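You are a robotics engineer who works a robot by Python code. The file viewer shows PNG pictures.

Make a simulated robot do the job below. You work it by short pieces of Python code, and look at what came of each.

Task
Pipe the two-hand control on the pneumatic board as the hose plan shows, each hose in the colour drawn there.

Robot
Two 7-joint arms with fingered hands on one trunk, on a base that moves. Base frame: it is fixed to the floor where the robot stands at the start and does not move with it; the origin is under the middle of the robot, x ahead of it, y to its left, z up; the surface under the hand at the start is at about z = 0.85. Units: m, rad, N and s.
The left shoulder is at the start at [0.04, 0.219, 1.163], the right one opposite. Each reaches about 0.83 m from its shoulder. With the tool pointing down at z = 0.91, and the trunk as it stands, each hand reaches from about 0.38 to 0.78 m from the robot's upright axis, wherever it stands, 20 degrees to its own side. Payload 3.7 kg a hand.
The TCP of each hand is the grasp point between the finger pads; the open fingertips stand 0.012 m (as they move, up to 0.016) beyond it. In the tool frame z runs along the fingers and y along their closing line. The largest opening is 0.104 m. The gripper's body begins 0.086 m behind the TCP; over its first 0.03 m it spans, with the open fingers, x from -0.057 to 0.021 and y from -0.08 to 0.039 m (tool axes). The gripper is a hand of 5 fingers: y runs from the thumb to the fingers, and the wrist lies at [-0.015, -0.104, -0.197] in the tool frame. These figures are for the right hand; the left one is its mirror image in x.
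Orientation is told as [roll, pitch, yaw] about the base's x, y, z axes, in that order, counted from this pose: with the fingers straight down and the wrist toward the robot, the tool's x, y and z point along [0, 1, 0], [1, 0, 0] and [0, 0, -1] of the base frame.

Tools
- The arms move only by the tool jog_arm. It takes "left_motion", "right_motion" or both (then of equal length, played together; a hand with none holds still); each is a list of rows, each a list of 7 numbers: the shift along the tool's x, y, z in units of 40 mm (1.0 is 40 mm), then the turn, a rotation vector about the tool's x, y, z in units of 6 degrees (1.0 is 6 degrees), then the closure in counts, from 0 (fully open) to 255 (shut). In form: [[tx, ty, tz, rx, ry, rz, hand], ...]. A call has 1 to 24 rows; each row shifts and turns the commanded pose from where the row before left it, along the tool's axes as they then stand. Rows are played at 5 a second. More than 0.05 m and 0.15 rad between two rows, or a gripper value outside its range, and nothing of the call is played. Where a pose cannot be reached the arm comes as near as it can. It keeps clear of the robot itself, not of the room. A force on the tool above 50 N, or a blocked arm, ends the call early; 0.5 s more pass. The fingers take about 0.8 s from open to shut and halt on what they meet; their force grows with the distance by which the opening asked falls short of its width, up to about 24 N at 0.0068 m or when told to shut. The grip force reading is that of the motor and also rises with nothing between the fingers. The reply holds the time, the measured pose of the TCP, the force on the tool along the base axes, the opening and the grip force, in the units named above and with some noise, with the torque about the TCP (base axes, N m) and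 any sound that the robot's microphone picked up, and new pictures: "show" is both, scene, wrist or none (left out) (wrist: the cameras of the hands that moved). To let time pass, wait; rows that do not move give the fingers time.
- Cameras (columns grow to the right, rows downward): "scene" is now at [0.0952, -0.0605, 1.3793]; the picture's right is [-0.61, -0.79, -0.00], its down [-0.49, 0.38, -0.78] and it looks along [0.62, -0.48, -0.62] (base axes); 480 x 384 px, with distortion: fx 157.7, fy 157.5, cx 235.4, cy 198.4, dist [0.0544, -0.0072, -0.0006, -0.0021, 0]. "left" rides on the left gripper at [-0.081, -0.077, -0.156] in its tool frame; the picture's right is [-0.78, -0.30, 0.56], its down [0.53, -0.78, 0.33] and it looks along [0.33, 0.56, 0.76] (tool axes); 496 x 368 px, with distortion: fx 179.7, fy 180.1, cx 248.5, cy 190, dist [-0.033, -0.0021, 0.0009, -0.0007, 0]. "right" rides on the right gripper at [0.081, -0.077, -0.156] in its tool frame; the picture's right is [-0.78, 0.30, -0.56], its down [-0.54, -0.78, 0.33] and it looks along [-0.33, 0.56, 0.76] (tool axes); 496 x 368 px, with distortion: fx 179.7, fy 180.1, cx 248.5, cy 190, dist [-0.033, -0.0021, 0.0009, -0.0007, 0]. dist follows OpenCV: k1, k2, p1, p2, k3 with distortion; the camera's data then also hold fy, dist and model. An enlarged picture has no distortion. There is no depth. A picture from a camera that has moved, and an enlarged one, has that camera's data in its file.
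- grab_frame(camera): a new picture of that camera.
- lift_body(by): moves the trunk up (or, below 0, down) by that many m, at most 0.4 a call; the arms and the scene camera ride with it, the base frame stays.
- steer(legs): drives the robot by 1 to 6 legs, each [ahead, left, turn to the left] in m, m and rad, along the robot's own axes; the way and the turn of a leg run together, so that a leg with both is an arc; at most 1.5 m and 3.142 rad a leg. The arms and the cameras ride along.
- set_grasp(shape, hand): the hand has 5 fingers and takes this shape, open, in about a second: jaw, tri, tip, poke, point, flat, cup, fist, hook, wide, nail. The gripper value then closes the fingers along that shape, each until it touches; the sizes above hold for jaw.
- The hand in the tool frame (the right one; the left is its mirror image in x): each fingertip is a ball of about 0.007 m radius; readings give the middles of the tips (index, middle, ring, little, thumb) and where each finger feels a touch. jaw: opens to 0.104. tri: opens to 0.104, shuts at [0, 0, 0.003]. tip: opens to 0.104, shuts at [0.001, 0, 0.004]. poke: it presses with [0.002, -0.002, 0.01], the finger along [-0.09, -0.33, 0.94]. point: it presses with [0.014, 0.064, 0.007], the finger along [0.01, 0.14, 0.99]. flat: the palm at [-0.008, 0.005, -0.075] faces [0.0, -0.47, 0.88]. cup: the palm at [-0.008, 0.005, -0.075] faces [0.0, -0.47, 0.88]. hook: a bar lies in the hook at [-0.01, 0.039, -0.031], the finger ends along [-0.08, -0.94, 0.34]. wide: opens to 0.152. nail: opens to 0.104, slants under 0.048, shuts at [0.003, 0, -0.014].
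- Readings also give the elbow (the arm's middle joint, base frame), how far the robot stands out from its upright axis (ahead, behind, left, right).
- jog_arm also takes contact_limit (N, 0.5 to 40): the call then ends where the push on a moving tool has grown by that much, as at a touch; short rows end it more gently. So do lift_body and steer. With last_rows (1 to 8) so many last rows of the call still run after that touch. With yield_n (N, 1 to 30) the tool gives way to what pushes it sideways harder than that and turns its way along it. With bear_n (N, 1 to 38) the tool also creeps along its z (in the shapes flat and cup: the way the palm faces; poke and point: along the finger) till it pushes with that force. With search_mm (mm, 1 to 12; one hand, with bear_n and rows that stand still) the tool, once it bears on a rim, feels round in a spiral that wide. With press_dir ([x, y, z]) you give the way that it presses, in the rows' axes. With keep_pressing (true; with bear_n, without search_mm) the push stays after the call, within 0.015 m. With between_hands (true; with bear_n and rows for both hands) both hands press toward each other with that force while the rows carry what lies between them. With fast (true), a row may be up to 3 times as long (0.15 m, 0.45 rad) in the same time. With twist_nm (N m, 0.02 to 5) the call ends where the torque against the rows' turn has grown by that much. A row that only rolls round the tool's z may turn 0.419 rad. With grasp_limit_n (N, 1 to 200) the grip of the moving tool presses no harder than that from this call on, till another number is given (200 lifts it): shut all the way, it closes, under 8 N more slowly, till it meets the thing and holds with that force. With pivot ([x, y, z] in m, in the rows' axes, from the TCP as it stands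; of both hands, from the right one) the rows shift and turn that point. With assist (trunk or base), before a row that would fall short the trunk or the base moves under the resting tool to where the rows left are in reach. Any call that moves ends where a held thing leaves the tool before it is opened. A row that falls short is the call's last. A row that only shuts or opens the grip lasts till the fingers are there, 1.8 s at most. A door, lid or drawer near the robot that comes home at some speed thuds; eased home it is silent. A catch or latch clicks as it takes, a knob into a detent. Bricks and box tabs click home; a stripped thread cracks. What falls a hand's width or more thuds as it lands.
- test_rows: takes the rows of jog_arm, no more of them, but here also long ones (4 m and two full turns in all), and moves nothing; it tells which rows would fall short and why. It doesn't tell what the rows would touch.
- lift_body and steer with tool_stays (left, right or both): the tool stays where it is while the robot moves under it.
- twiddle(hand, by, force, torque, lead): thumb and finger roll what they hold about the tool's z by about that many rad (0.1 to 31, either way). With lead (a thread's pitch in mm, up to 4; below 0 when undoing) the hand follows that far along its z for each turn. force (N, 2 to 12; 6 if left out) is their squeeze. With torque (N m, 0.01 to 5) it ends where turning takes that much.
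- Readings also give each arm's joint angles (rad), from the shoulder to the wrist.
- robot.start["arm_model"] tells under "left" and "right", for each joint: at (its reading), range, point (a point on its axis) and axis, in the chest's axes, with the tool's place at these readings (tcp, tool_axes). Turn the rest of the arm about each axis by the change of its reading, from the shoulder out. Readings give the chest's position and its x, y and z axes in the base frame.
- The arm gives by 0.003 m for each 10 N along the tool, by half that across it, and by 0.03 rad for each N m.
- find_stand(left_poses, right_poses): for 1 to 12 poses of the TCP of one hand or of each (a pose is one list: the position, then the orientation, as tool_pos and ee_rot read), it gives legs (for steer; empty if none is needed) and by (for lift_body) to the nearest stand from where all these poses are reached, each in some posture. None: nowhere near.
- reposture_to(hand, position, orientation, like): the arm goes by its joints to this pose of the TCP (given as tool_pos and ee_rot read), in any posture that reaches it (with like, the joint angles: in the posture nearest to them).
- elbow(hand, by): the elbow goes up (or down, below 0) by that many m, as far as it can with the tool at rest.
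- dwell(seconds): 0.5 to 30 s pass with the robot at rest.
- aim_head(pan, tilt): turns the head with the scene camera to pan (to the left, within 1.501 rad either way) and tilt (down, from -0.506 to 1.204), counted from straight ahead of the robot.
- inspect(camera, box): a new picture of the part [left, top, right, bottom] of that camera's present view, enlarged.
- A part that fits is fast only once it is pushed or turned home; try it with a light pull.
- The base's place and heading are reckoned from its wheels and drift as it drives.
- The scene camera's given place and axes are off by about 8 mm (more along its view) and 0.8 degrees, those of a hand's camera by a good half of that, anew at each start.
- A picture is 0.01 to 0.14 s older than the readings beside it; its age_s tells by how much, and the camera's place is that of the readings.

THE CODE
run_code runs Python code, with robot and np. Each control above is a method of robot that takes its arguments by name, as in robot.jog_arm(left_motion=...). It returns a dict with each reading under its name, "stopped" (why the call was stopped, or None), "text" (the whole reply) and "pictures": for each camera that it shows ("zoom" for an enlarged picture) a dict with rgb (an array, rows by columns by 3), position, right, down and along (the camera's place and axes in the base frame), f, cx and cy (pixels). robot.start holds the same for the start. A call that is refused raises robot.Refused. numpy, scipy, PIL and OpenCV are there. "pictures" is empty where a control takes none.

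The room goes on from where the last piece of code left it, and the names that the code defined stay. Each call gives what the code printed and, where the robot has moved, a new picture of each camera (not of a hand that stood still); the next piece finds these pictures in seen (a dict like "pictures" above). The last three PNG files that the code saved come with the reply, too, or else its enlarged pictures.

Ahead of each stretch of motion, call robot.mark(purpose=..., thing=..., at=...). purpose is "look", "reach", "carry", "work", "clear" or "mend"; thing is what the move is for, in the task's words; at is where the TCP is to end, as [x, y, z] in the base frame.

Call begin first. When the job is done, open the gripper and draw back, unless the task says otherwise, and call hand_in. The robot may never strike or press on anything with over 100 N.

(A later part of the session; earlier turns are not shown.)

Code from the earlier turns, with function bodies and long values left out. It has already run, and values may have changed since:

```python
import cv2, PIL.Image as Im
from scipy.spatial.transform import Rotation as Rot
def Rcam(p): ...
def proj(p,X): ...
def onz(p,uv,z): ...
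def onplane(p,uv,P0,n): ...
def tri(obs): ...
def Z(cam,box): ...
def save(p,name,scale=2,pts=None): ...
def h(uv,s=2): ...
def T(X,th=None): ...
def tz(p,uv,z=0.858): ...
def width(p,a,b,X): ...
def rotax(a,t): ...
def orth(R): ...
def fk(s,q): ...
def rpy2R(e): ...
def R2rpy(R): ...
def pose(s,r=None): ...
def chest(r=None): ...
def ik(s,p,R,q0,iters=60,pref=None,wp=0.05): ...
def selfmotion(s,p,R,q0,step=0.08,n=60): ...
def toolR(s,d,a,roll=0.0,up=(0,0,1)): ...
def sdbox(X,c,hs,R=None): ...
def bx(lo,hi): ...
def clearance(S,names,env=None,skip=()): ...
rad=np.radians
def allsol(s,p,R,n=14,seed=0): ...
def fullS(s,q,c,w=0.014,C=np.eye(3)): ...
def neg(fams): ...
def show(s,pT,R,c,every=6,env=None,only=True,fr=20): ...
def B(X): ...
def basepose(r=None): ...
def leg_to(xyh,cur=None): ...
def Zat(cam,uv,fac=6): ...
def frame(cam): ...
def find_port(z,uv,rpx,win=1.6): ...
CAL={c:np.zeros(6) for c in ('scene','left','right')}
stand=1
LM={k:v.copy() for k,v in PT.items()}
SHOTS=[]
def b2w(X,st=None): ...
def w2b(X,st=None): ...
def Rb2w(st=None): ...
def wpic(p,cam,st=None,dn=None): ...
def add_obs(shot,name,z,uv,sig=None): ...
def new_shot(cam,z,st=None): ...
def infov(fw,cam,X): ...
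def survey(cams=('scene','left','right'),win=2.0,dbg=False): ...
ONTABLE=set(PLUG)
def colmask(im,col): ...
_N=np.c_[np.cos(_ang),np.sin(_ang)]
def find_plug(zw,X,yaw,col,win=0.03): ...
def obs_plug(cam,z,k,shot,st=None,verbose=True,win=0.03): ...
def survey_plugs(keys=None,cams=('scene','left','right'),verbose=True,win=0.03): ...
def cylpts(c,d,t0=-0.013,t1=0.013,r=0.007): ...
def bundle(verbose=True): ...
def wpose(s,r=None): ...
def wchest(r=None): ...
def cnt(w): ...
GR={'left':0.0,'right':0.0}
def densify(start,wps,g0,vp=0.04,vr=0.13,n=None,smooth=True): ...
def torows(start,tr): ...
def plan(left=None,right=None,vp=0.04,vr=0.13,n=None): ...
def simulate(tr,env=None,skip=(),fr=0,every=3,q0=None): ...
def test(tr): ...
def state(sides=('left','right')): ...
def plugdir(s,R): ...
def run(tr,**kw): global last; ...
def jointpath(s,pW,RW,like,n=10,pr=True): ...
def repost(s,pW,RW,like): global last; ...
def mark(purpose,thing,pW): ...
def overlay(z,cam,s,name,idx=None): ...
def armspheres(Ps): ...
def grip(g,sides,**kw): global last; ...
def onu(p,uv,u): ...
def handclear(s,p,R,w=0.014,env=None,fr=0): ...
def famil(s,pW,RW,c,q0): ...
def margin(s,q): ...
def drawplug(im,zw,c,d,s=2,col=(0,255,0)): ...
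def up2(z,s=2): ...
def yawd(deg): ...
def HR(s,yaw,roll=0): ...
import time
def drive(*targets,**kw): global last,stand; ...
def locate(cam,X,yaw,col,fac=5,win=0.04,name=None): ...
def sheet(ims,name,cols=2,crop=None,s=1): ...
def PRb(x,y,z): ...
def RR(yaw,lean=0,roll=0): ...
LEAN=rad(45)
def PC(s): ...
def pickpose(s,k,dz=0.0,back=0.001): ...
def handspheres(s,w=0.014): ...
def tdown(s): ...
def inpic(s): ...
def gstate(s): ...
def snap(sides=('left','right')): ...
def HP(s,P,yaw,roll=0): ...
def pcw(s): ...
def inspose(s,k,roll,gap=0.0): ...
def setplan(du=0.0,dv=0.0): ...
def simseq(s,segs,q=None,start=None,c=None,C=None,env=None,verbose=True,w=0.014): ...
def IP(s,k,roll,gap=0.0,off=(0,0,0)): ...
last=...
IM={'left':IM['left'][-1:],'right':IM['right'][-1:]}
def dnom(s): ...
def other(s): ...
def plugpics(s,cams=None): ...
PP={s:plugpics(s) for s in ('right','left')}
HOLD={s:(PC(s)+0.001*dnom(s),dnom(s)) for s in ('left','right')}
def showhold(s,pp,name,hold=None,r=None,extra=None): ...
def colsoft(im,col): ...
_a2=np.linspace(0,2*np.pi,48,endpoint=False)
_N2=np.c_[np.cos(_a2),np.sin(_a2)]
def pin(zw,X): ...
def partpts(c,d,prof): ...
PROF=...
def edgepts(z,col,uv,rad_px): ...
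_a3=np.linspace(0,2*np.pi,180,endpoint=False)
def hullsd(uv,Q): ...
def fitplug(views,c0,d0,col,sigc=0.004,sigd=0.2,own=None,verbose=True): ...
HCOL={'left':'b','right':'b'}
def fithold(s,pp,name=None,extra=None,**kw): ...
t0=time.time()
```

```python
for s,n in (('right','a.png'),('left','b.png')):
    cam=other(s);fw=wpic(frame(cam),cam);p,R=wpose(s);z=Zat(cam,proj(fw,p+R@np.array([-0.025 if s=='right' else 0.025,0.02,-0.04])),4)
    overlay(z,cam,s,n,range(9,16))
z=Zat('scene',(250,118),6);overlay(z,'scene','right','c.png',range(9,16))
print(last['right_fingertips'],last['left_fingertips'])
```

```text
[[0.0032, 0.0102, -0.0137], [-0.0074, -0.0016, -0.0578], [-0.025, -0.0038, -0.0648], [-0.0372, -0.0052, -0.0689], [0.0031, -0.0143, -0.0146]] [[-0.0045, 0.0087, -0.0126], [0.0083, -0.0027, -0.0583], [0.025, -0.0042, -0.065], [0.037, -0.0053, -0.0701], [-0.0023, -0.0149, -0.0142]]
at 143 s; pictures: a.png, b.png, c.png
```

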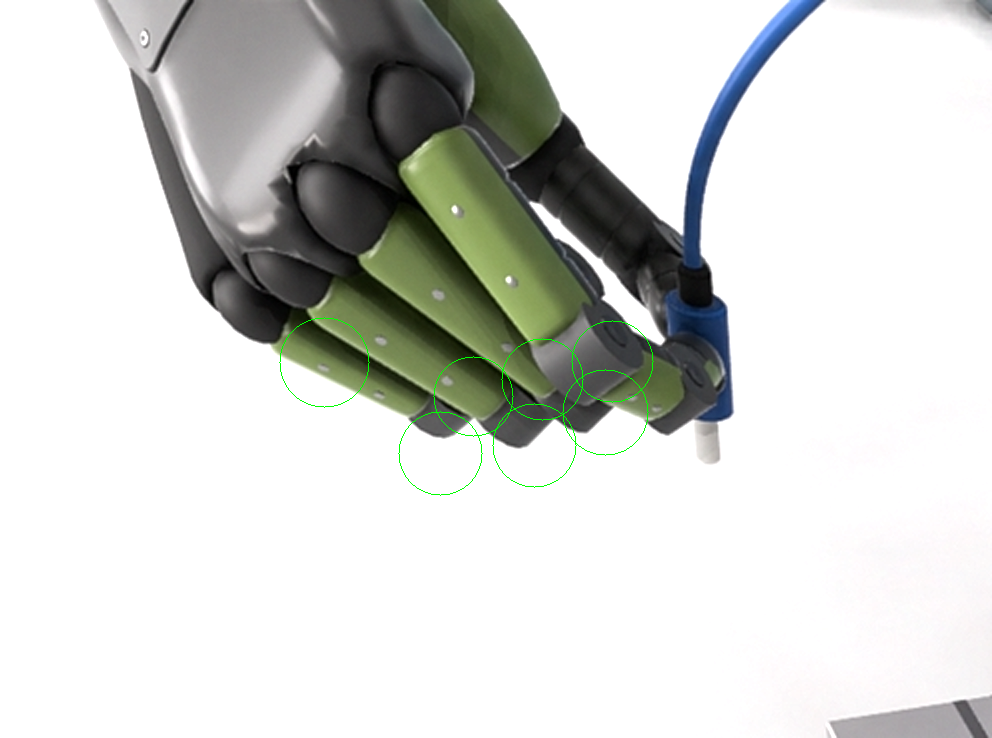

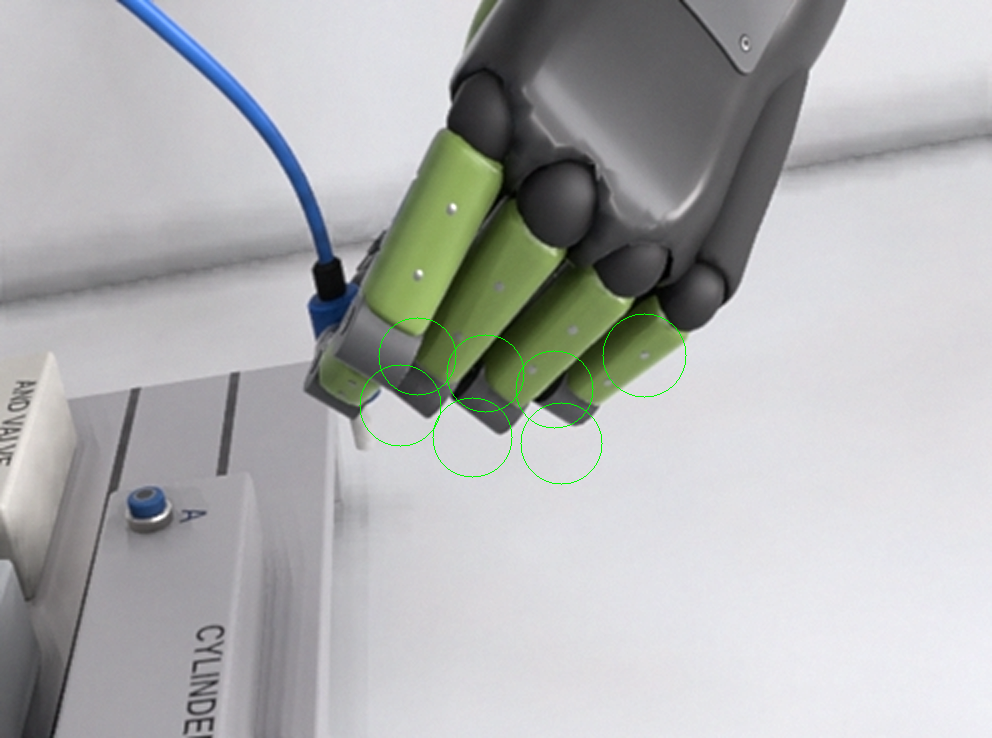

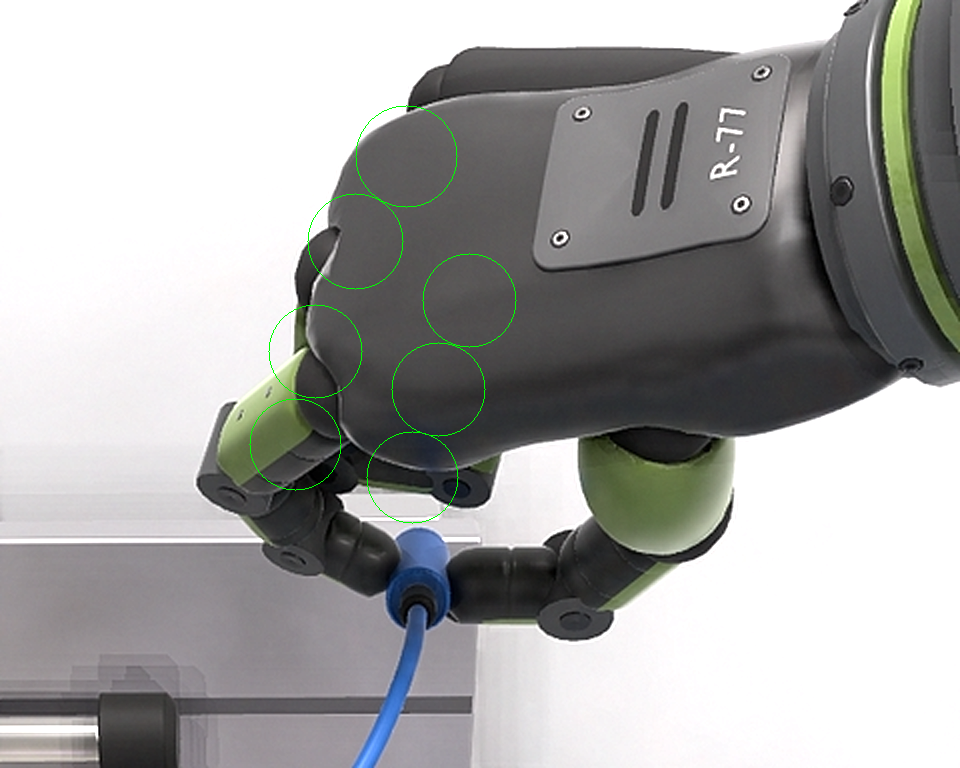

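```python
def handspheres(s,w=0.014):
    S=[(0.002,w,-0.0125,.007),(0.003,w+.015,-.026,.009),(0.005,w+.028,-.048,.01),(0.006,.031,-.072,.01),(0.008,.018,-.095,.014),
       (0.002,-w,-0.0145,.008),(0.002,-w-.022,-.024,.01),(0.002,-w-.03,-.06,.014),(0,-.045,-.105,.02),
       (-.009,.025,-.034,.01),(-.009,.0,-.037,.01),(-.026,.022,-.042,.01),(-.025,-.002,-.045,.01),(-.041,.018,-.054,.01),(-.039,-.003,-.053,.01),(-.044,.015,-.075,.01),
       (0,.005,-.10,.024),(-.034,.005,-.095,.024),(0,-.025,-.115,.024),(-.034,-.025,-.112,.024),
       (-.015,-.052,-.128,.036),(-.015,-.071,-.153,.038),(-.015,-.104,-.197,.05),
       (0.085,-.083,-.165,.02),(0.045,-.08,-.16,.012)]
    S=np.array(S)
    if s=='left': S[:,0]*=-1
    return S
UX=np.array([1.,0,0])
def minrot(a,b):
    ax=np.cross(a,b);n=np.linalg.norm(ax);return np.eye(3) if n<1e-9 else rotax(ax,np.arctan2(n,a@b))
def IPH(s,k,roll,gap,off=(0,0,0)):
    R=toolR(s,UX,LEAN,rad(roll));c_,d_=HOLD[s];R=minrot(R@d_,UX)@R
    return (LM[k]-UX*gap+np.array(off)-R@(c_+0.026*d_),R)
def curshot(cam,z):
    for i in range(len(SHOTS)-1,-1,-1):
        s_=SHOTS[i]
        if s_['cam']==cam and s_['stand']==stand and np.allclose(s_['o'],z['position']) and np.allclose(s_['R'],Rcam(z)): return s_
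def wpicn(z,cam):
    s_=curshot(cam,z);return wpic(z,cam,None,None if s_ is None else s_['dn'])
def fithold(s,pp,name=None,extra=None,**kw):
    p,R=wpose(s);c_,d_=HOLD[s];views=[(cam,wpicn(z,cam)) for cam,z in pp.items()]
    c,d=fitplug(views,p+R@c_,R@d_,HCOL[s],own=s,**kw)
    HOLD[s]=(R.T@(c-p),R.T@d);dn=dnom(s);upv=np.array([-dn[2]*(1 if s=='right' else -1),0,-abs(dn[0])]);c_,d_=HOLD[s];e=c_-PC(s)
    print(s,'hold: along %.1f up %.1f y %.1f mm; pitch up %.1f, toward fingers %.1f deg'%(e@dn*1e3,e@upv*1e3,e[1]*1e3,np.degrees(np.arcsin(d_@upv)),np.degrees(np.arcsin(d_[1]))),'tip',c+0.026*d,'dir',d)
    if name: Im.fromarray(np.hstack(tilesof(views,c,d,extra))).save(name)
    return c,d
def tilesof(views,X,d,extra=None,half_m=0.036):
    tiles=[]
    for cam,zw in views:
        uv=proj(zw,X+d*0.008);sc_=zw['f']/((X-zw['position'])@zw['along']);k=200/(half_m*sc_)
        q=dict(zw);q.update(f=zw['f']*k,cx=(zw['cx']-uv[0])*k+200,cy=(zw['cy']-uv[1])*k+200);q.pop('fy',None)
        im=cv2.warpAffine(zw['rgb'],np.array([[k,0,200-k*uv[0]],[0,k,200-k*uv[1]]]),(400,400),flags=cv2.INTER_CUBIC);im=np.clip(im.astype(float)*1.3,0,255).astype(np.uint8)
        im=drawplug(im,q,X,d,1)
        if extra is not None:
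            for E in np.atleast_2d(extra): cv2.drawMarker(im,tuple(int(round(v)) for v in proj(q,E)),(255,0,255),cv2.MARKER_CROSS,9,1)
        tiles.append(im)
    return tiles
def measure(s,k,name='a.png',cams=None,**kw):
    pp=plugpics(s,cams);survey(win=1.2);bundle(False)
    c,d=fithold(s,pp,name,LM[k],**kw);tip=c+0.026*d;print('port - tip (mm)',np.round((LM[k]-tip)*1e3,1),'tilt deg',np.round(np.degrees(d[1:]),1));return c,d
wr_=[IPH('right','P4',15,0.035,(0,-0.05,0.16)),IPH('right','P4',15,0.025,(0,-0.02,0.03)),IPH('right','P4',15,0.012)]
wl_=[HP('left',[0.80,-0.01,1.25],0,-15)]
tr=plan(left=wl_,right=wr_,vp=0.028);simulate(tr,every=4);test(tr)
```

```text
left 0 [ 2.34  0.92 -1.85  1.42  2.15 -1.15 -1.4 ] el [0.44 0.19 1.36] e 0.0 (0.0922, 'cyl', 'itip')
  left 4 [ 2.33  0.94 -1.87  1.48  2.11 -1.11 -1.39] el [0.44 0.19 1.36] e 0.0 (0.0835, 'cyl', 'itip')
  left 8 [ 2.31  0.96 -1.9   1.53  2.07 -1.06 -1.38] el [0.44 0.19 1.35] e 0.0 (0.079, 'cyl', 'itip')
  left 12 [ 2.29  0.97 -1.92  1.58  2.03 -1.02 -1.36] el [0.44 0.2  1.35] e 0.0 (0.0775, 'cyl', 'rPIP')
  left 15 [ 2.28  0.98 -1.93  1.61  2.01 -1.   -1.35] el [0.44 0.2  1.34] e 0.0 (0.0755, 'cyl', 'rPIP')
left worst (0.0755, 'cyl', 'rPIP', 15)
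  right 0 [ 1.98  0.65 -1.47  1.63  1.73 -0.74 -0.62] el [ 0.53 -0.67  1.33] e 0.0 (0.121, 'board', 'itip')
  right 4 [ 1.85  0.57 -1.57  1.67  1.58 -0.57 -0.54] el [ 0.56 -0.65  1.3 ] e 0.0 (0.0821, 'thr', 'itip')
  right 8 [ 1.7   0.45 -1.65  1.6   1.42 -0.43 -0.48] el [ 0.58 -0.61  1.26] e 0.0 (0.053, 'thr', 'lDIP')
  right 12 [ 1.5   0.36 -1.7   1.5   1.13 -0.31 -0.35] el [ 0.59 -0.59  1.2 ] e 0.0 (0.0509, 'plan', 'palm3')
  right 15 [ 1.43  0.25 -1.75  1.33  1.14 -0.22 -0.4 ] el [ 0.6  -0.55  1.18] e 0.0 (0.0331, 'sup', 'lDIP')
right worst (0.0331, 'sup', 'lDIP', 15)
every row is in reach
left fingertips at the last pose, as now bent (base frame): [[0.754, -0.264, 1.246], [0.732, -0.257, 1.287], [0.738, -0.261, 1.304], [0.742, -0.265, 1.316], [0.761, -0.242, 1.254]]
right fingertips at the last pose, as now bent (base frame): [[0.75, -0.399, 0.989], [0.726, -0.416, 1.025], [0.732, -0.424, 1.041], [0.737, -0.429, 1.051], [0.744, -0.422, 0.984]]
at 143 s; pictures: scene
```

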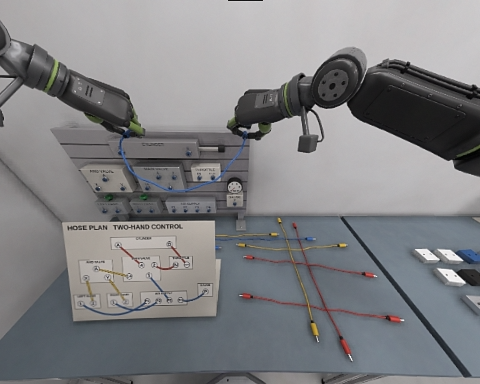

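```python
run(tr);state();gstate('left');gstate('right')
if not last['stopped']: c_,d_=measure('right','P4')
```

```text
left p [ 0.8088 -0.0082  1.2404] d [ 1.     -0.0051  0.0006] F [-0.2  0.1 -0.1] w 0.0081 gf 5.4 
   q [ 2.26  0.99 -1.92  1.62  2.   -1.   -1.35] el [0.435 0.201 1.34 ] (0.1367, 'cyl', 'flange')
right p [ 0.8459 -0.1538  0.9775] d [ 0.9928  0.0906 -0.0784] F [ 0.3 -0.4 -1. ] w 0.0081 gf 5.4 
   q [ 1.41  0.25 -1.72  1.33  1.12 -0.23 -0.4 ] el [ 0.595 -0.551  1.172] (0.0385, 'plan', 'cam')
t 147.1 chest [ 0.2474 -0.2769  1.2254] stopped None {'left_touch': [[-0.0013, 0.0041, -0.0103], None, None, None, [-0.0001, -0.009, -0.0097]], 'right_touch': [[0.0032, 0.0049, -0.0128], None, None, None, [0.0031, -0.0079, -0.0131]]}
147.1 left gf 5.4 w 0.0081 tips [-0.0045, 0.0087, -0.0126] [-0.0023, -0.015, -0.0146] touch [[-0.0013, 0.0041, -0.0103], None, None, None, [-0.0001, -0.009, -0.0097]]
147.1 right gf 5.4 w 0.0081 tips [0.0032, 0.0102, -0.0137] [0.0021, -0.0143, -0.0147] touch [[0.0032, 0.0049, -0.0128], None, None, None, [0.0031, -0.0079, -0.0131]]
scene 16 ['aA', 'aX', 'aY', 'm14', 'L1', 'L2', 'R1', 'R2', 'm4', 'm2', 'm1', 'tI', 'P2', 'P3', 'cB', 'tO']
left 17 ['tI', 'tO', 'gP', 'm2', 'm1', 'cA', 'm4', 'm14', 'P3', 'P4', 'P1', 'P2', 'R2', 'aY', 'aA', 'R1', 'L2']
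right 7 ['P2', 'P1', 'm4', 'm14', 'm2', 'm1', 'cA']
  fit sd mm [0.65 0.47 0.25] deg [0.6 0.2] offs [-0.  0.  0.  0.  0.  0.] inl [204] [513, 0, 0]
right hold: along 4.0 up -3.1 y -0.2 mm; pitch up 4.4, toward fingers -2.2 deg tip [ 0.8656 -0.1558  0.9822] dir [ 0.9993  0.0337 -0.0137]
port - tip (mm) [ 9.8 -4.4  2.3] tilt deg [ 1.9 -0.8]
at 147 s; pictures: scene, right, left, a.png
```

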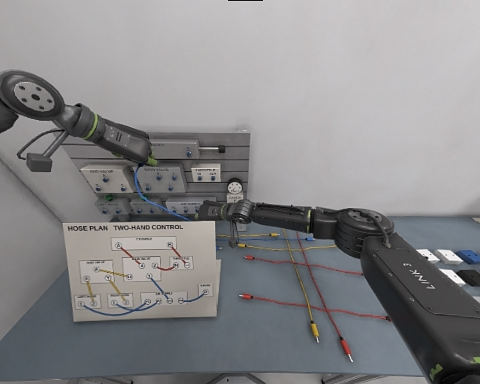

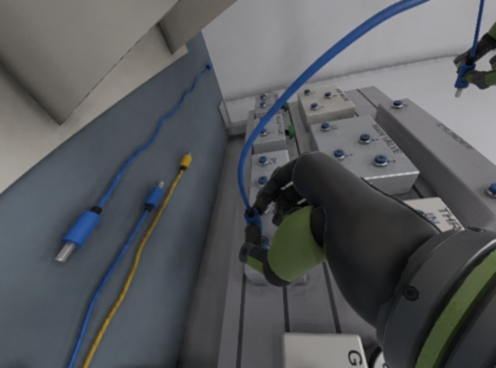

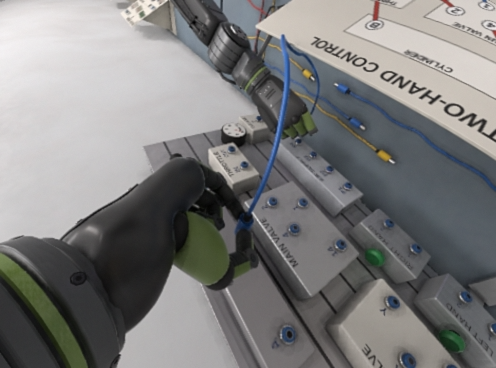

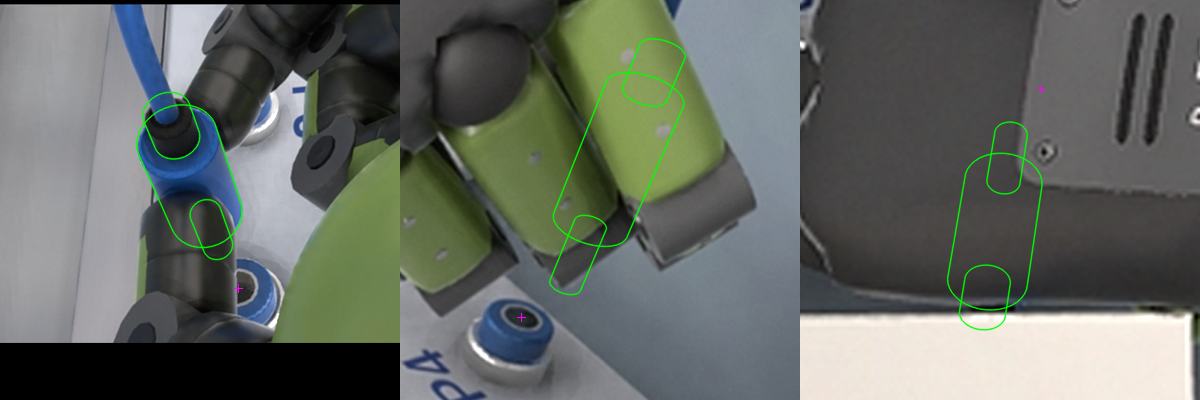

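```python
def fitplug(views,c0,d0,col,sigc=0.004,sigd=0.2,own=None,verbose=True,sigray=None):
    e1=np.cross(d0,[0.1,0.2,1]);e1/=np.linalg.norm(e1);e2=np.cross(d0,e1);data=[];Pm=np.eye(3)/sigc**2
    for cam,zw in views:
        sc_=zw['f']/((c0-zw['position'])@zw['along']);Q,n=edgepts(zw,col,pin(zw,c0[None])[0],0.022*sc_)
        if len(Q)>5: data.append((zw,Q,n,sc_,0.0002 if cam==own else 0.0006))
        if cam==own and sigray: v=c0-zw['position'];v/=np.linalg.norm(v);Pm=Pm+np.outer(v,v)/sigray**2
    def unpack(x): d=d0+x[3]*e1+x[4]*e2;return c0+x[:3],d/np.linalg.norm(d)
    def dists(x):
        c,d=unpack(x);out=[]
        for i,(zw,Q,n,sc_,sg) in enumerate(data):
            Qs=Q-x[5+3*i:7+3*i]*sc_;db,nb=hullsd(pin(zw,partpts(c,d,PROF['body'])),Qs);dr,nr=hullsd(pin(zw,partpts(c,d,PROF['rel'])),Qs)
            out.append((db/sc_+x[7+3*i],(nb*n).sum(1),dr/sc_-x[7+3*i],-(nr*n).sum(1)))
        return out
    x=np.zeros(5+3*len(data));pri=np.r_[[1]*3,[sigd]*2,np.concatenate([[d_[4],d_[4],0.0002] for d_ in data])];PM=np.diag(1/pri**2);PM[:3,:3]=Pm
    for cw in ([0.006,0.005,0.004,0.003] if sigc>0.002 else [])+[0.003,0.002,0.002,0.0015,0.001,0.001,0.0007,0.0006,0.0006]:
        D=dists(x);sel=[];W=[]
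        for (zw,Q,n,sc_,sg),o in zip(data,D):
            db,cb,dr,cr=o;behind=(unpack(x)[0]-zw['position'])@unpack(x)[1]>0
            eb=np.where(cb>0.88,np.abs(db),9);er=np.where((cr>0.85)&(db<cw*0.5)&behind,np.abs(dr),9);ur=er<eb;e=np.minimum(eb,er)
            w=np.clip(1-(e/cw)**2,0,1)**2*np.where((~ur)&(db<0)&(cw>0.0012),0.5,1);sel.append(ur);W.append(np.sqrt(w*1.5/sc_/0.002)/max(0.00012,0.7/sc_,cw*0.1))
        def res(x_): return np.concatenate([np.where(u,o[2],o[0]) for u,o in zip(sel,dists(x_))])*np.concatenate(W)
        r0=res(x);J=np.array([(res(x+np.eye(len(x))[j]*(1e-3 if j in(3,4) else 2e-5))-r0)/(1e-3 if j in(3,4) else 2e-5) for j in range(len(x))]).T
        Hh=J.T@J+PM;x=x-np.linalg.solve(Hh,J.T@r0+PM@x)
    c,d=unpack(x);sd=np.sqrt(np.diag(np.linalg.inv(Hh)))
    if verbose: print('  fit sd mm',np.round(sd[:3]*1e3,2),'deg',np.round(np.degrees(sd[3:5]),1),'offs',np.round(x[5:]*1e3,1),'inl',[int((w>0).sum()) for w in W],[len(d_[1]) for d_ in data])
    return c,d
def holdfrom(s,al,up_,y,pit,yw):
    dn=dnom(s);upv=np.array([-dn[2]*(1 if s=='right' else -1),0,-abs(dn[0])]);d=dn+np.tan(rad(pit))*upv+np.tan(rad(yw))*np.array([0,1,0])
    return (PC(s)+(al*dn+up_*upv+y*np.array([0,1,0]))*1e-3,d/np.linalg.norm(d))
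HOLD['right']=holdfrom('right',-0.1,-1.7,0.9,5.5,-3.9)
pp=plugpics('right',('right',));c_,d_=fithold('right',pp,None,sigc=0.0015,sigd=0.06,sigray=0.00015);print((LM['P4']-c_-0.026*d_)*1e3)
def portview(s,k,c,d,name,cam=None):
    cam=cam or s;fw=wpic(frame(cam),cam);z=Zat(cam,proj(fw,(LM[k]+c)/2),6);zw=wpicn(z,cam);im=np.clip(up2(z).astype(float)*1.25,0,255).astype(np.uint8);drawplug(im,zw,c,d)
    for r_ in (0.0033,0.0047):
        uv=(proj(zw,LM[k]+r_*np.c_[np.zeros(36),_N])+.5)*2-.5;cv2.polylines(im,[(uv*16).astype(np.int32)],True,(255,0,255),1,cv2.LINE_AA,4)
    Im.fromarray(im).save(name)
portview('right','P4',c_,d_,'a.png')
z=Z('right',[0,0,230,170]);save(z,'b.png');print([ (s_['cam'],s_['dn']) for s_ in SHOTS[-3:]])
```

```text
fit sd mm [0.18 0.21 0.2 ] deg [0.6 0.2] offs [-0.   0.1  0.2] inl [207] [517]
right hold: along 1.1 up -2.3 y -1.7 mm; pitch up 4.6, toward fingers -2.8 deg tip [ 0.8629 -0.1579  0.9828] dir [ 0.9997  0.0229 -0.0132]
[12.4957 -2.3202  1.699 ]
[('scene', array([-0.0001, -0.0002,  0.    , -0.0001,  0.    , -0.    ])), ('left', array([-0.    ,  0.0003,  0.0004,  0.0002, -0.0002,  0.0001])), ('right', array([-0.0002,  0.0004,  0.001 ,  0.0001,  0.0002, -0.0001]))]
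at 147 s; pictures: a.png, b.png
```

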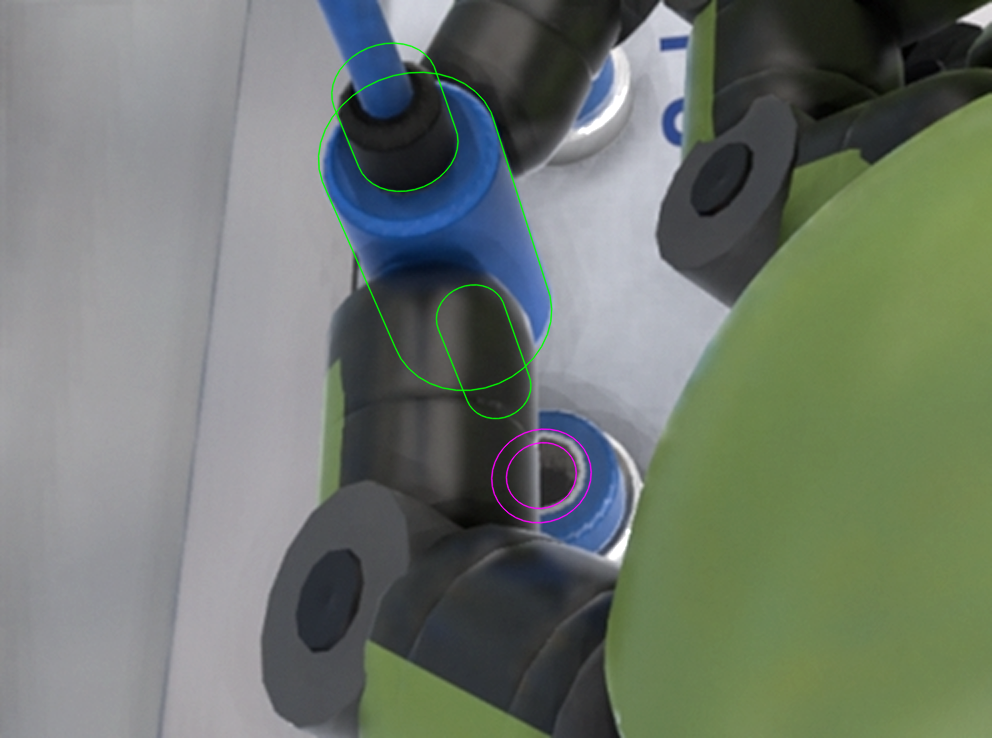

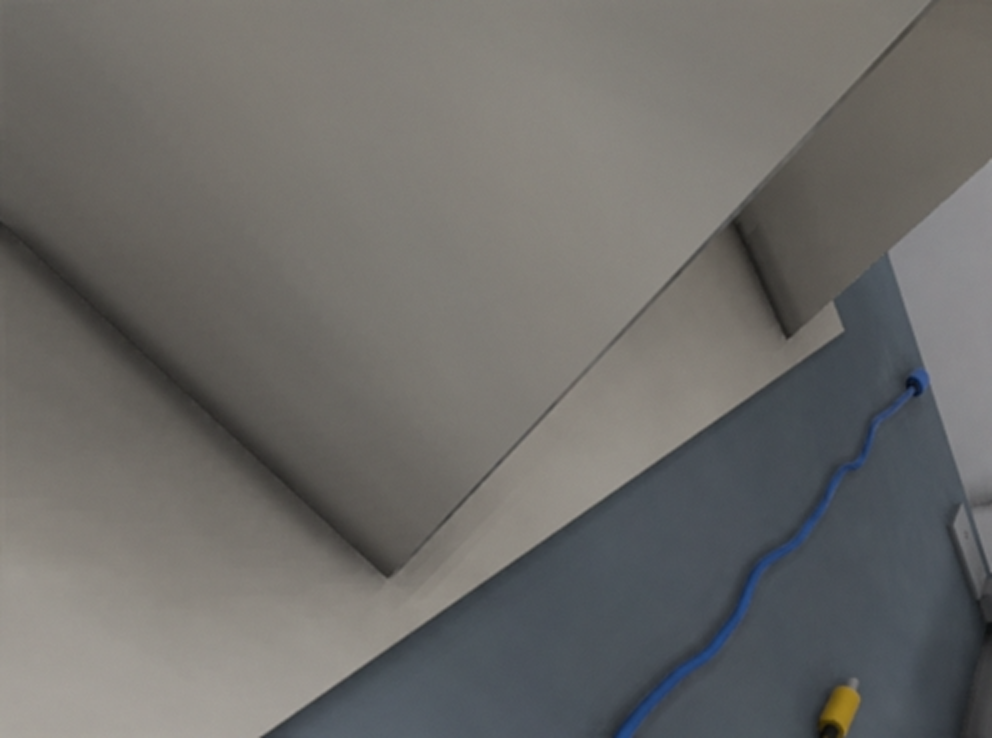

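```python
MOUNT={}
for s in ('left','right'):
    p,R=pose(s,robot.start);z=robot.start['pictures'][s];MOUNT[s]=(R.T@(z['position']-p),R.T@Rcam(z));print(MOUNT[s])
def toolfrompic(s,z):
    R=Rcam(z)@MOUNT[s][1].T;return np.array(z['position'])-R@MOUNT[s][0],R
def sync():
    global last
    last=dict(last)
    for s in ('left','right'):
        p,R=toolfrompic(s,frame(s));last[s+'_tool_pos']=p;last[s+'_ee_rot']=R2rpy(R)
def wtoolpic(s,z):
    """world tool pose that belongs to an own-camera picture (with its shot correction)"""
    zw=wpicn(z,s);Rc=np.array([zw['right'],zw['down'],zw['along']]).T@Rot.from_rotvec(CAL[s][:3]).as_matrix().T
    o=zw['position']-Rc@CAL[s][3:];R=Rc@MOUNT[s][1].T;return o-R@MOUNT[s][0],R
def fithold(s,pp,name=None,extra=None,**kw):
    p,R=wtoolpic(s,pp[s]);c_,d_=HOLD[s];views=[(cam,wpicn(z,cam)) for cam,z in pp.items()]
    c,d=fitplug(views,p+R@c_,R@d_,HCOL[s],own=s,**kw)
    HOLD[s]=(R.T@(c-p),R.T@d);dn=dnom(s);upv=np.array([-dn[2]*(1 if s=='right' else -1),0,-abs(dn[0])]);c_,d_=HOLD[s];e=c_-PC(s)
    print(s,'hold: along %.1f up %.1f y %.1f mm; pitch up %.1f, toward fingers %.1f deg'%(e@dn*1e3,e@upv*1e3,e[1]*1e3,np.degrees(np.arcsin(d_@upv)),np.degrees(np.arcsin(d_[1]))),'tip',c+0.026*d,'dir',d)
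    if name: Im.fromarray(np.hstack(tilesof(views,c,d,extra))).save(name)
    return c,d
print(wpose('right')[0]);sync();print(wpose('right')[0])
fithold('right',PP['right']);fithold('left',PP['left'])
c_,d_=fithold('right',pp,None,sigc=0.0015,sigd=0.06,sigray=0.00015);print((LM['P4']-c_-0.026*d_)*1e3)
```

```text
(array([-0.0825, -0.0786, -0.1573]), array([[-0.7771,  0.5333,  0.3342],
       [-0.2948, -0.7776,  0.5554],
       [ 0.5561,  0.3331,  0.7615]]))
(array([ 0.081 , -0.0773, -0.1552]), array([[-0.7761, -0.5361, -0.3321],
       [ 0.2981, -0.7759,  0.556 ],
       [-0.5557,  0.3325,  0.762 ]]))
[ 0.846  -0.1536  0.9775]
[ 0.8447 -0.1546  0.9771]
  fit sd mm [0.38 0.26 0.19] deg [0.4 0.2] offs [ 0.  -0.   0.2 -0.2 -0.1  0.1  0.5  0.3  0.1] inl [217, 94, 68] [375, 205, 161]
right hold: along 3.3 up -2.8 y 0.1 mm; pitch up 5.7, toward fingers -3.5 deg tip [ 0.823  -0.3068  1.3266] dir [ 0.9929 -0.0881  0.0794]
  fit sd mm [0.35 0.24 0.21] deg [0.5 0.4] offs [-0.  -0.   0.2  0.4 -0.4  0.3 -0.2  0.2  0.3] inl [171, 36, 56] [375, 80, 143]
left hold: along 1.1 up -4.5 y -4.1 mm; pitch up 7.3, toward fingers -2.2 deg tip [ 0.8217 -0.0009  1.3288] dir [0.9915 0.0095 0.1298]
  fit sd mm [0.18 0.21 0.2 ] deg [0.6 0.2] offs [0.  0.  0.1] inl [210] [493]
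right hold: along 3.4 up -2.6 y 0.0 mm; pitch up 4.6, toward fingers -2.6 deg tip [ 0.8639 -0.1573  0.9826] dir [ 0.9997  0.0222 -0.0103]
[11.4655 -2.9489  1.8882]
at 147 s; pictures: none, as the robot has not moved
```

```python
Mx=np.diag([-1,1,1.]);Cx=np.diag([-1,1,1.])
Rm=orth((MOUNT['right'][1]+Mx@MOUNT['left'][1]@Cx)/2)
MOUNT={'right':(np.array([0.081,-0.077,-0.156]),Rm),'left':(np.array([-0.081,-0.077,-0.156]),Mx@Rm@Cx)}
sync();fithold('right',PP['right'],verbose=False);fithold('left',PP['left'],verbose=False)
def remeasure(s,k,name='a.png',full=True):
    sync();pp=plugpics(s,(s,))
    if full: survey((s,),win=1.2);bundle(False)
    c,d=fithold(s,pp,None,sigc=0.0015,sigd=0.06,sigray=0.00015);e=(LM[k]-c-0.026*d)*1e3
    print('port - tip (mm)',np.round(e,1),'tilt',np.round(np.degrees(d[1:]),1))
    if name: portview(s,k,c,d,name)
    return c,d
def aimat(s,k,c,d,gap,turn=1.0):
    """pose that brings the measured plug (c,d) square to the port with its tip 'gap' before it"""
    p,R=wpose(s);Q=Rot.from_rotvec(Rot.from_matrix(minrot(d,UX)).as_rotvec()*turn).as_matrix();tip=c+0.026*d
    return (LM[k]-UX*gap-Q@(tip-p),Q@R)
c_,d_=remeasure('right','P4',None,False)
mark('work','blue hose',aimat('right','P4',c_,d_,-0.013)[0])
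run(plan(right=[aimat('right','P4',c_,d_,0.003)],n=3));state(['right'])
c_,d_=remeasure('right','P4')
```

```text
right hold: along 2.9 up -2.1 y 0.4 mm; pitch up 5.7, toward fingers -3.6 deg tip [ 0.823  -0.3068  1.3266] dir [ 0.9929 -0.0883  0.0794]
left hold: along 3.0 up -4.5 y -2.4 mm; pitch up 7.3, toward fingers -2.2 deg tip [ 0.8216 -0.0008  1.3288] dir [0.9915 0.0105 0.1299]
  fit sd mm [0.18 0.21 0.2 ] deg [0.6 0.2] offs [0.  0.  0.1] inl [209] [490]
right hold: along 3.0 up -1.9 y 0.3 mm; pitch up 4.7, toward fingers -2.6 deg tip [ 0.864  -0.1573  0.9827] dir [ 0.9997  0.0223 -0.0082]
port - tip (mm) [11.4 -3.   1.8] tilt [ 1.3 -0.5]
right p [ 0.8542 -0.1565  0.98  ] d [ 0.9956  0.0677 -0.0651] F [-0.5 -0.1 -0.6] w 0.0081 gf 5.4 
   q [ 1.4   0.24 -1.7   1.32  1.08 -0.25 -0.38] el [ 0.595 -0.549  1.169] (0.0398, 'plan', 'cam')
t 148.2 chest [ 0.2476 -0.2766  1.2254] stopped None {'left_touch': [[-0.0018, 0.0038, -0.0107], None, None, None, [0.0, -0.0099, -0.0102]], 'right_touch': [[0.0026, 0.0049, -0.0132], None, None, None, [0.0037, -0.0085, -0.0134]]}
right 8 ['P2', 'P1', 'm4', 'm14', 'm2', 'm1', 'cA', 'tI']
  fit sd mm [0.17 0.21 0.2 ] deg [0.6 0.2] offs [-0.   0.   0.1] inl [209] [542]
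right hold: along 3.0 up -2.1 y 0.3 mm; pitch up 4.7, toward fingers -2.7 deg tip [ 0.8726 -0.1593  0.9854] dir [1.     0.0038 0.0028]
port - tip (mm) [ 2.7 -0.6 -0.7] tilt [0.2 0.2]
at 148 s; pictures: scene, right, a.png
```

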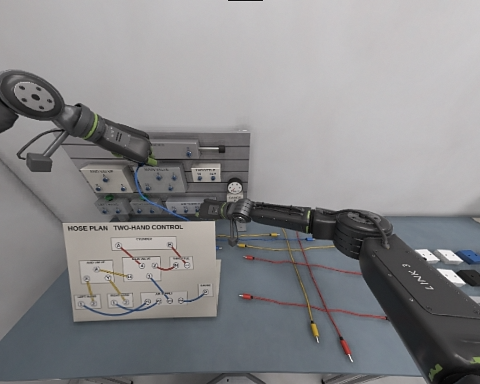

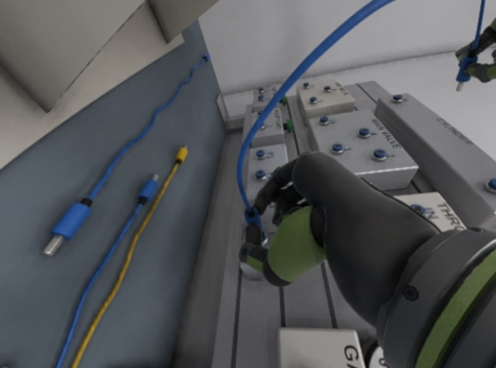

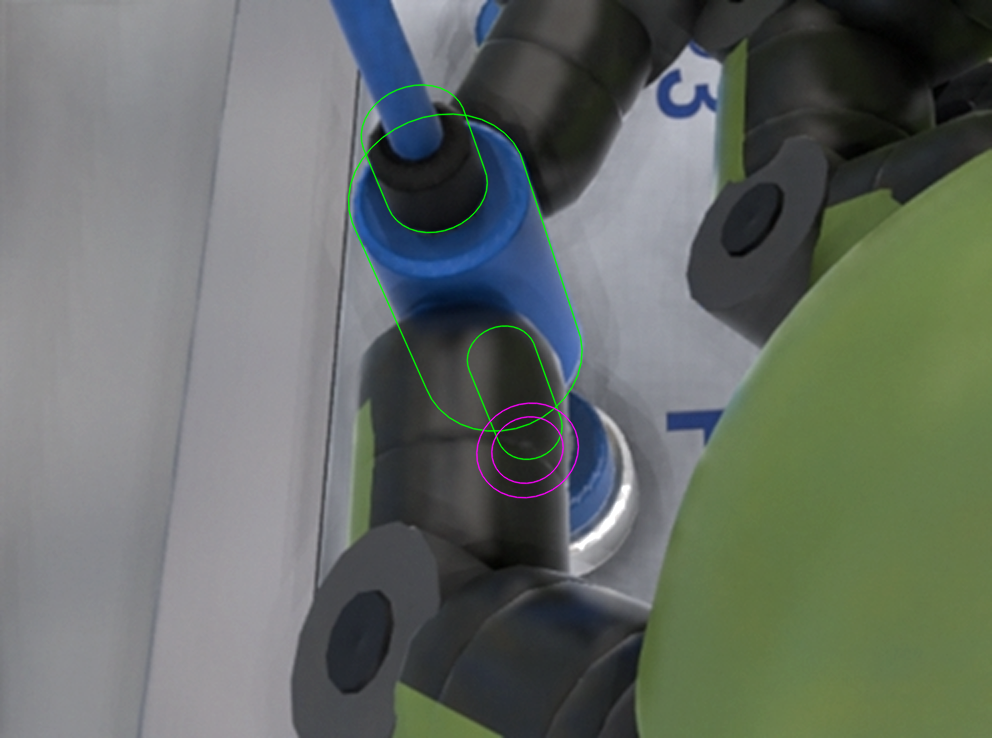

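```python
def heard(): return [l for l in last['text'].split('\n') if l.startswith('heard')]
def tipnow(s):
    p,R=wpose(s);return p+R@(HOLD[s][0]+0.026*HOLD[s][1])
def report(s,k):
    sync();print(f"t {last['t']} depth {(tipnow(s)-LM[k])[0]*1e3:.1f} lat {np.round((tipnow(s)-LM[k])[1:]*1e3,1)} F {np.round(Rb2w()@last[s+'_contact_force'],1)} gf {last[s+'_gripper_force']}",heard(),last['stopped'])
w0=aimat('right','P4',c_,d_,0.0015);w1=aimat('right','P4',c_,d_,-0.013)
t_=[(w0[0],w0[1],255.)]+[(w0[0]+(w1[0]-w0[0])*(i+1)/8,w0[1],255.) for i in range(8)]
run({'right':t_},contact_limit=4);report('right','P4');gstate('right')
c_,d_=remeasure('right','P4',full=False)
```

```text
STOPPED stopped in row 8 (right hand): the force on the tool changed by as much as was asked; the commanded pose now lies on the row's line, as far along as the tool got
t 150.2 depth 6.1 lat [-0.9  0.3] F [ 1.5 -1.   0. ] gf 10.7 [] stopped in row 8 (right hand): the force on the tool changed by as much as was asked; the commanded pose now lies on the row's line, as far along as the tool got
150.2 right gf 10.7 w 0.008 tips [0.0056, 0.0102, -0.0137] [0.0022, -0.0128, -0.0153] touch [[0.0033, 0.0044, -0.0109], None, None, None, [0.0013, -0.0076, -0.0109]]
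  fit sd mm [0.19 0.23 0.2 ] deg [0.9 0.2] offs [-0.   0.   0.1] inl [202] [498]
right hold: along 2.8 up -2.6 y 0.6 mm; pitch up 6.5, toward fingers -0.3 deg tip [ 0.8811 -0.1596  0.9857] dir [0.9989 0.029  0.0376]
port - tip (mm) [-5.8 -0.3 -0.9] tilt [1.7 2.2]
at 150 s; pictures: scene, right, a.png
```

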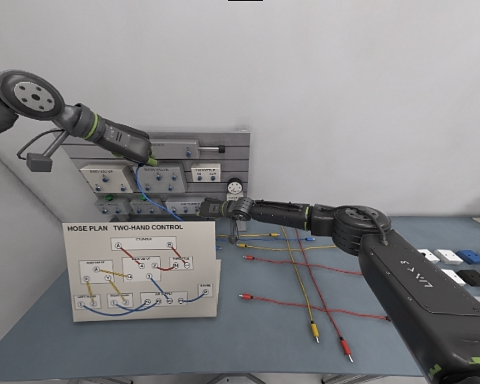

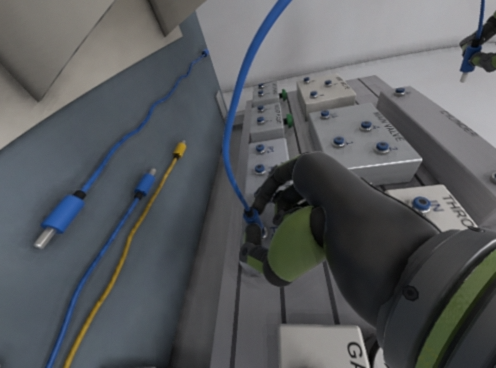

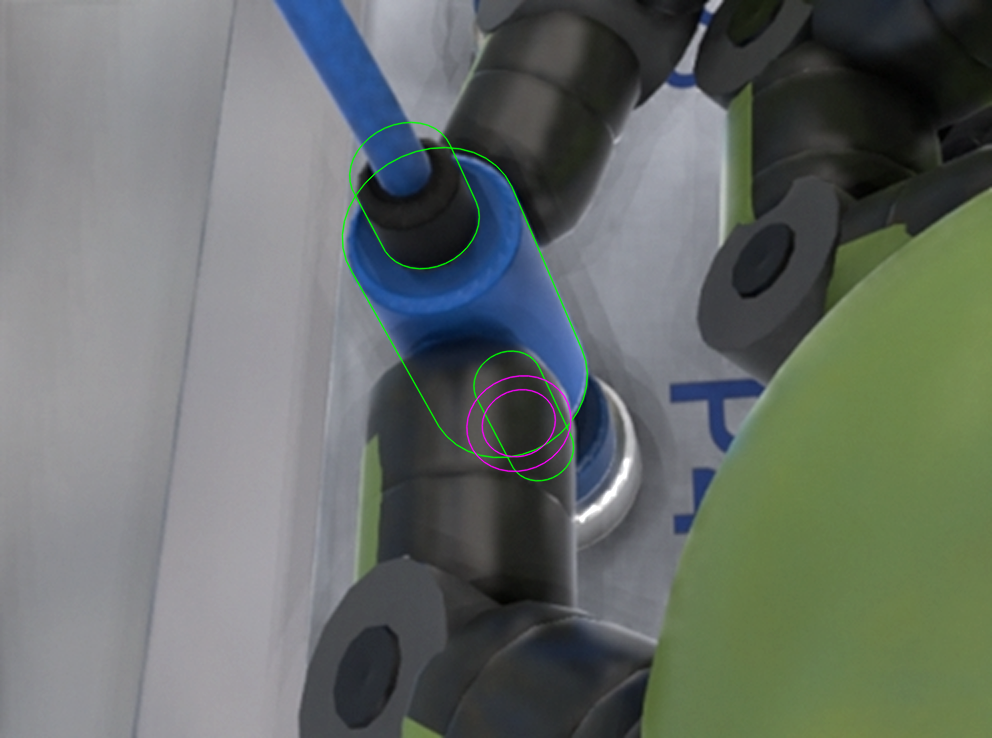

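```python
def pushrows(s,dist,n,**kw):
    p,R=wpose(s);run({s:[(p+UX*dist*(i+1)/n,R,GR[s]) for i in range(n)]},**kw)
pushrows('right',0.011,7,contact_limit=15);report('right','P4');gstate('right');print(last['text'][-400:])
c_,d_=remeasure('right','P4',full=False)
```

```text
t 152.0 depth 13.0 lat [1.4 1. ] F [-8.4 -1.4  1. ] gf 11.7 [] None
152.0 right gf 11.7 w 0.0087 tips [0.004, 0.0104, -0.0137] [0.0039, -0.0142, -0.0148] touch [[0.0023, 0.0048, -0.0093], None, None, None, [0.0004, -0.008, -0.008]]
0.635]
right_elbow: [0.4104, -0.7028, 1.1828]
right joints allow a turn about the tool's z of: [0.0, 0.0]
trunk travel left (down, up): [-0.464, 0.008]
robot x, y, heading: [0.1509, -0.3477, -0.292]
stands out: [0.644, 0.296, 0.548, 0.334]
chest position: [0.1508, -0.3486, 1.2256]
chest axes: [[0.9569, -0.2903, -0.001], [0.2903, 0.9569, -0.0013], [0.0013, 0.0009, 1.0]]
head pan, tilt: [0.0, 0.649]
  fit sd mm [0.17 0.2  0.2 ] deg [0.6 0.2] offs [-0.  -0.   0.1] inl [212] [553]
right hold: along 1.5 up -4.6 y 2.0 mm; pitch up 7.9, toward fingers -3.5 deg tip [ 0.8867 -0.1583  0.9845] dir [ 0.9986 -0.025   0.046 ]
port - tip (mm) [-11.4  -1.6   0.2] tilt [-1.4  2.6]
at 152 s; pictures: scene, right, a.png
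```

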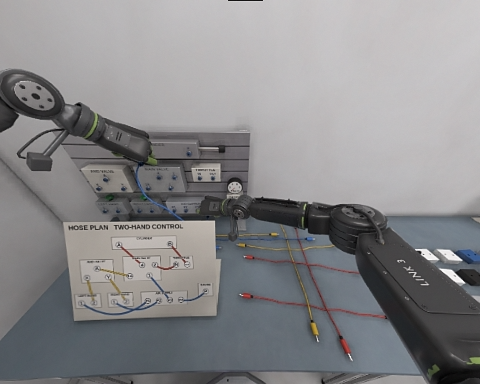

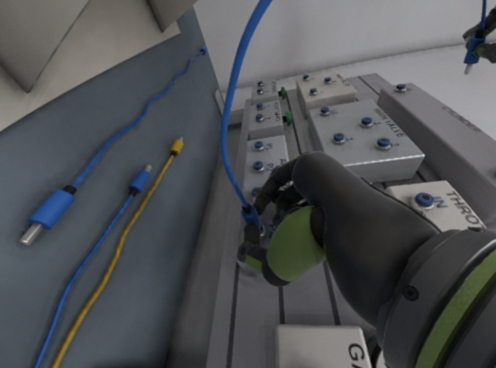

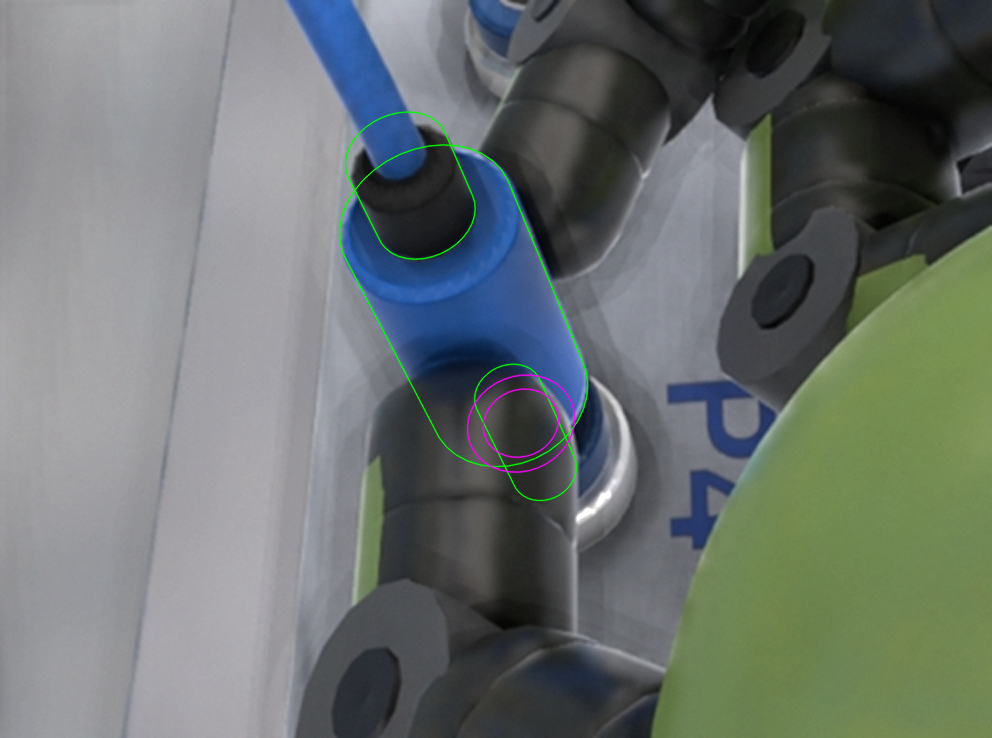

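```python
def fitdepth(k,views,col,dep0=0.009,name=None,own=None,verbose=True):
    """plug on the port's axis: find how deep the stem is in"""
    best=None
    for dep in np.arange(-0.004,0.0165,0.0005):
        c=LM[k]+UX*(dep-0.026);sc_all=0
        for cam,zw in views:
            sc_=zw['f']/((c-zw['position'])@zw['along'])
            key=(id(zw),)
            if key not in _EC: _EC[key]=edgepts(zw,col,pin(zw,(LM[k]-UX*0.018)[None])[0],0.03*sc_)
            Q,n=_EC[key]
            if len(Q)<5: continue
            db,nb=hullsd(pin(zw,partpts(c,UX,PROF['body'])),Q);dr,nr=hullsd(pin(zw,partpts(c,UX,PROF['rel'])),Q)
            e=np.minimum(np.where((nb*n).sum(1)>0.85,np.abs(db),1e3),np.where(-(nr*n).sum(1)>0.85,np.abs(dr),1e3))/sc_
            sc_all+=np.exp(-(e/0.0009)**2).sum()/sc_
        if best is None or sc_all>best[0]: best=(sc_all,dep)
    _EC.clear();c=LM[k]+UX*(best[1]-0.026)
    if verbose: print('depth on axis mm',round(best[1]*1e3,1))
    if name: Im.fromarray(np.hstack(tilesof(views,c,UX,LM[k],0.03))).save(name)
    return best[1]
_EC={}
def portviews(k,cams=('scene','left','right')):
    out=[]
    for cam in cams:
        fw=wpic(frame(cam),cam);uv=infov(fw,cam,LM[k]-UX*0.012)
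        if uv is not None: out.append((cam,wpicn(Zat(cam,uv,6),cam)))
    return out
survey(('right','left'),win=1.2);bundle(False)
V=portviews('P4',('right','left'));fitdepth('P4',V[:1],'b');dep=fitdepth('P4',V,'b',name='a.png');save(V[1][1],'b.png')
```

```text
right 10 ['P4', 'P2', 'P1', 'R1', 'R2', 'm14', 'm4', 'm2', 'm1', 'tI']
left 15 ['tI', 'tO', 'm2', 'm1', 'cA', 'm4', 'm14', 'P3', 'P1', 'P2', 'R2', 'aY', 'aA', 'R1', 'L2']
depth on axis mm 9.0
depth on axis mm 9.0
at 152 s; pictures: a.png, b.png
```

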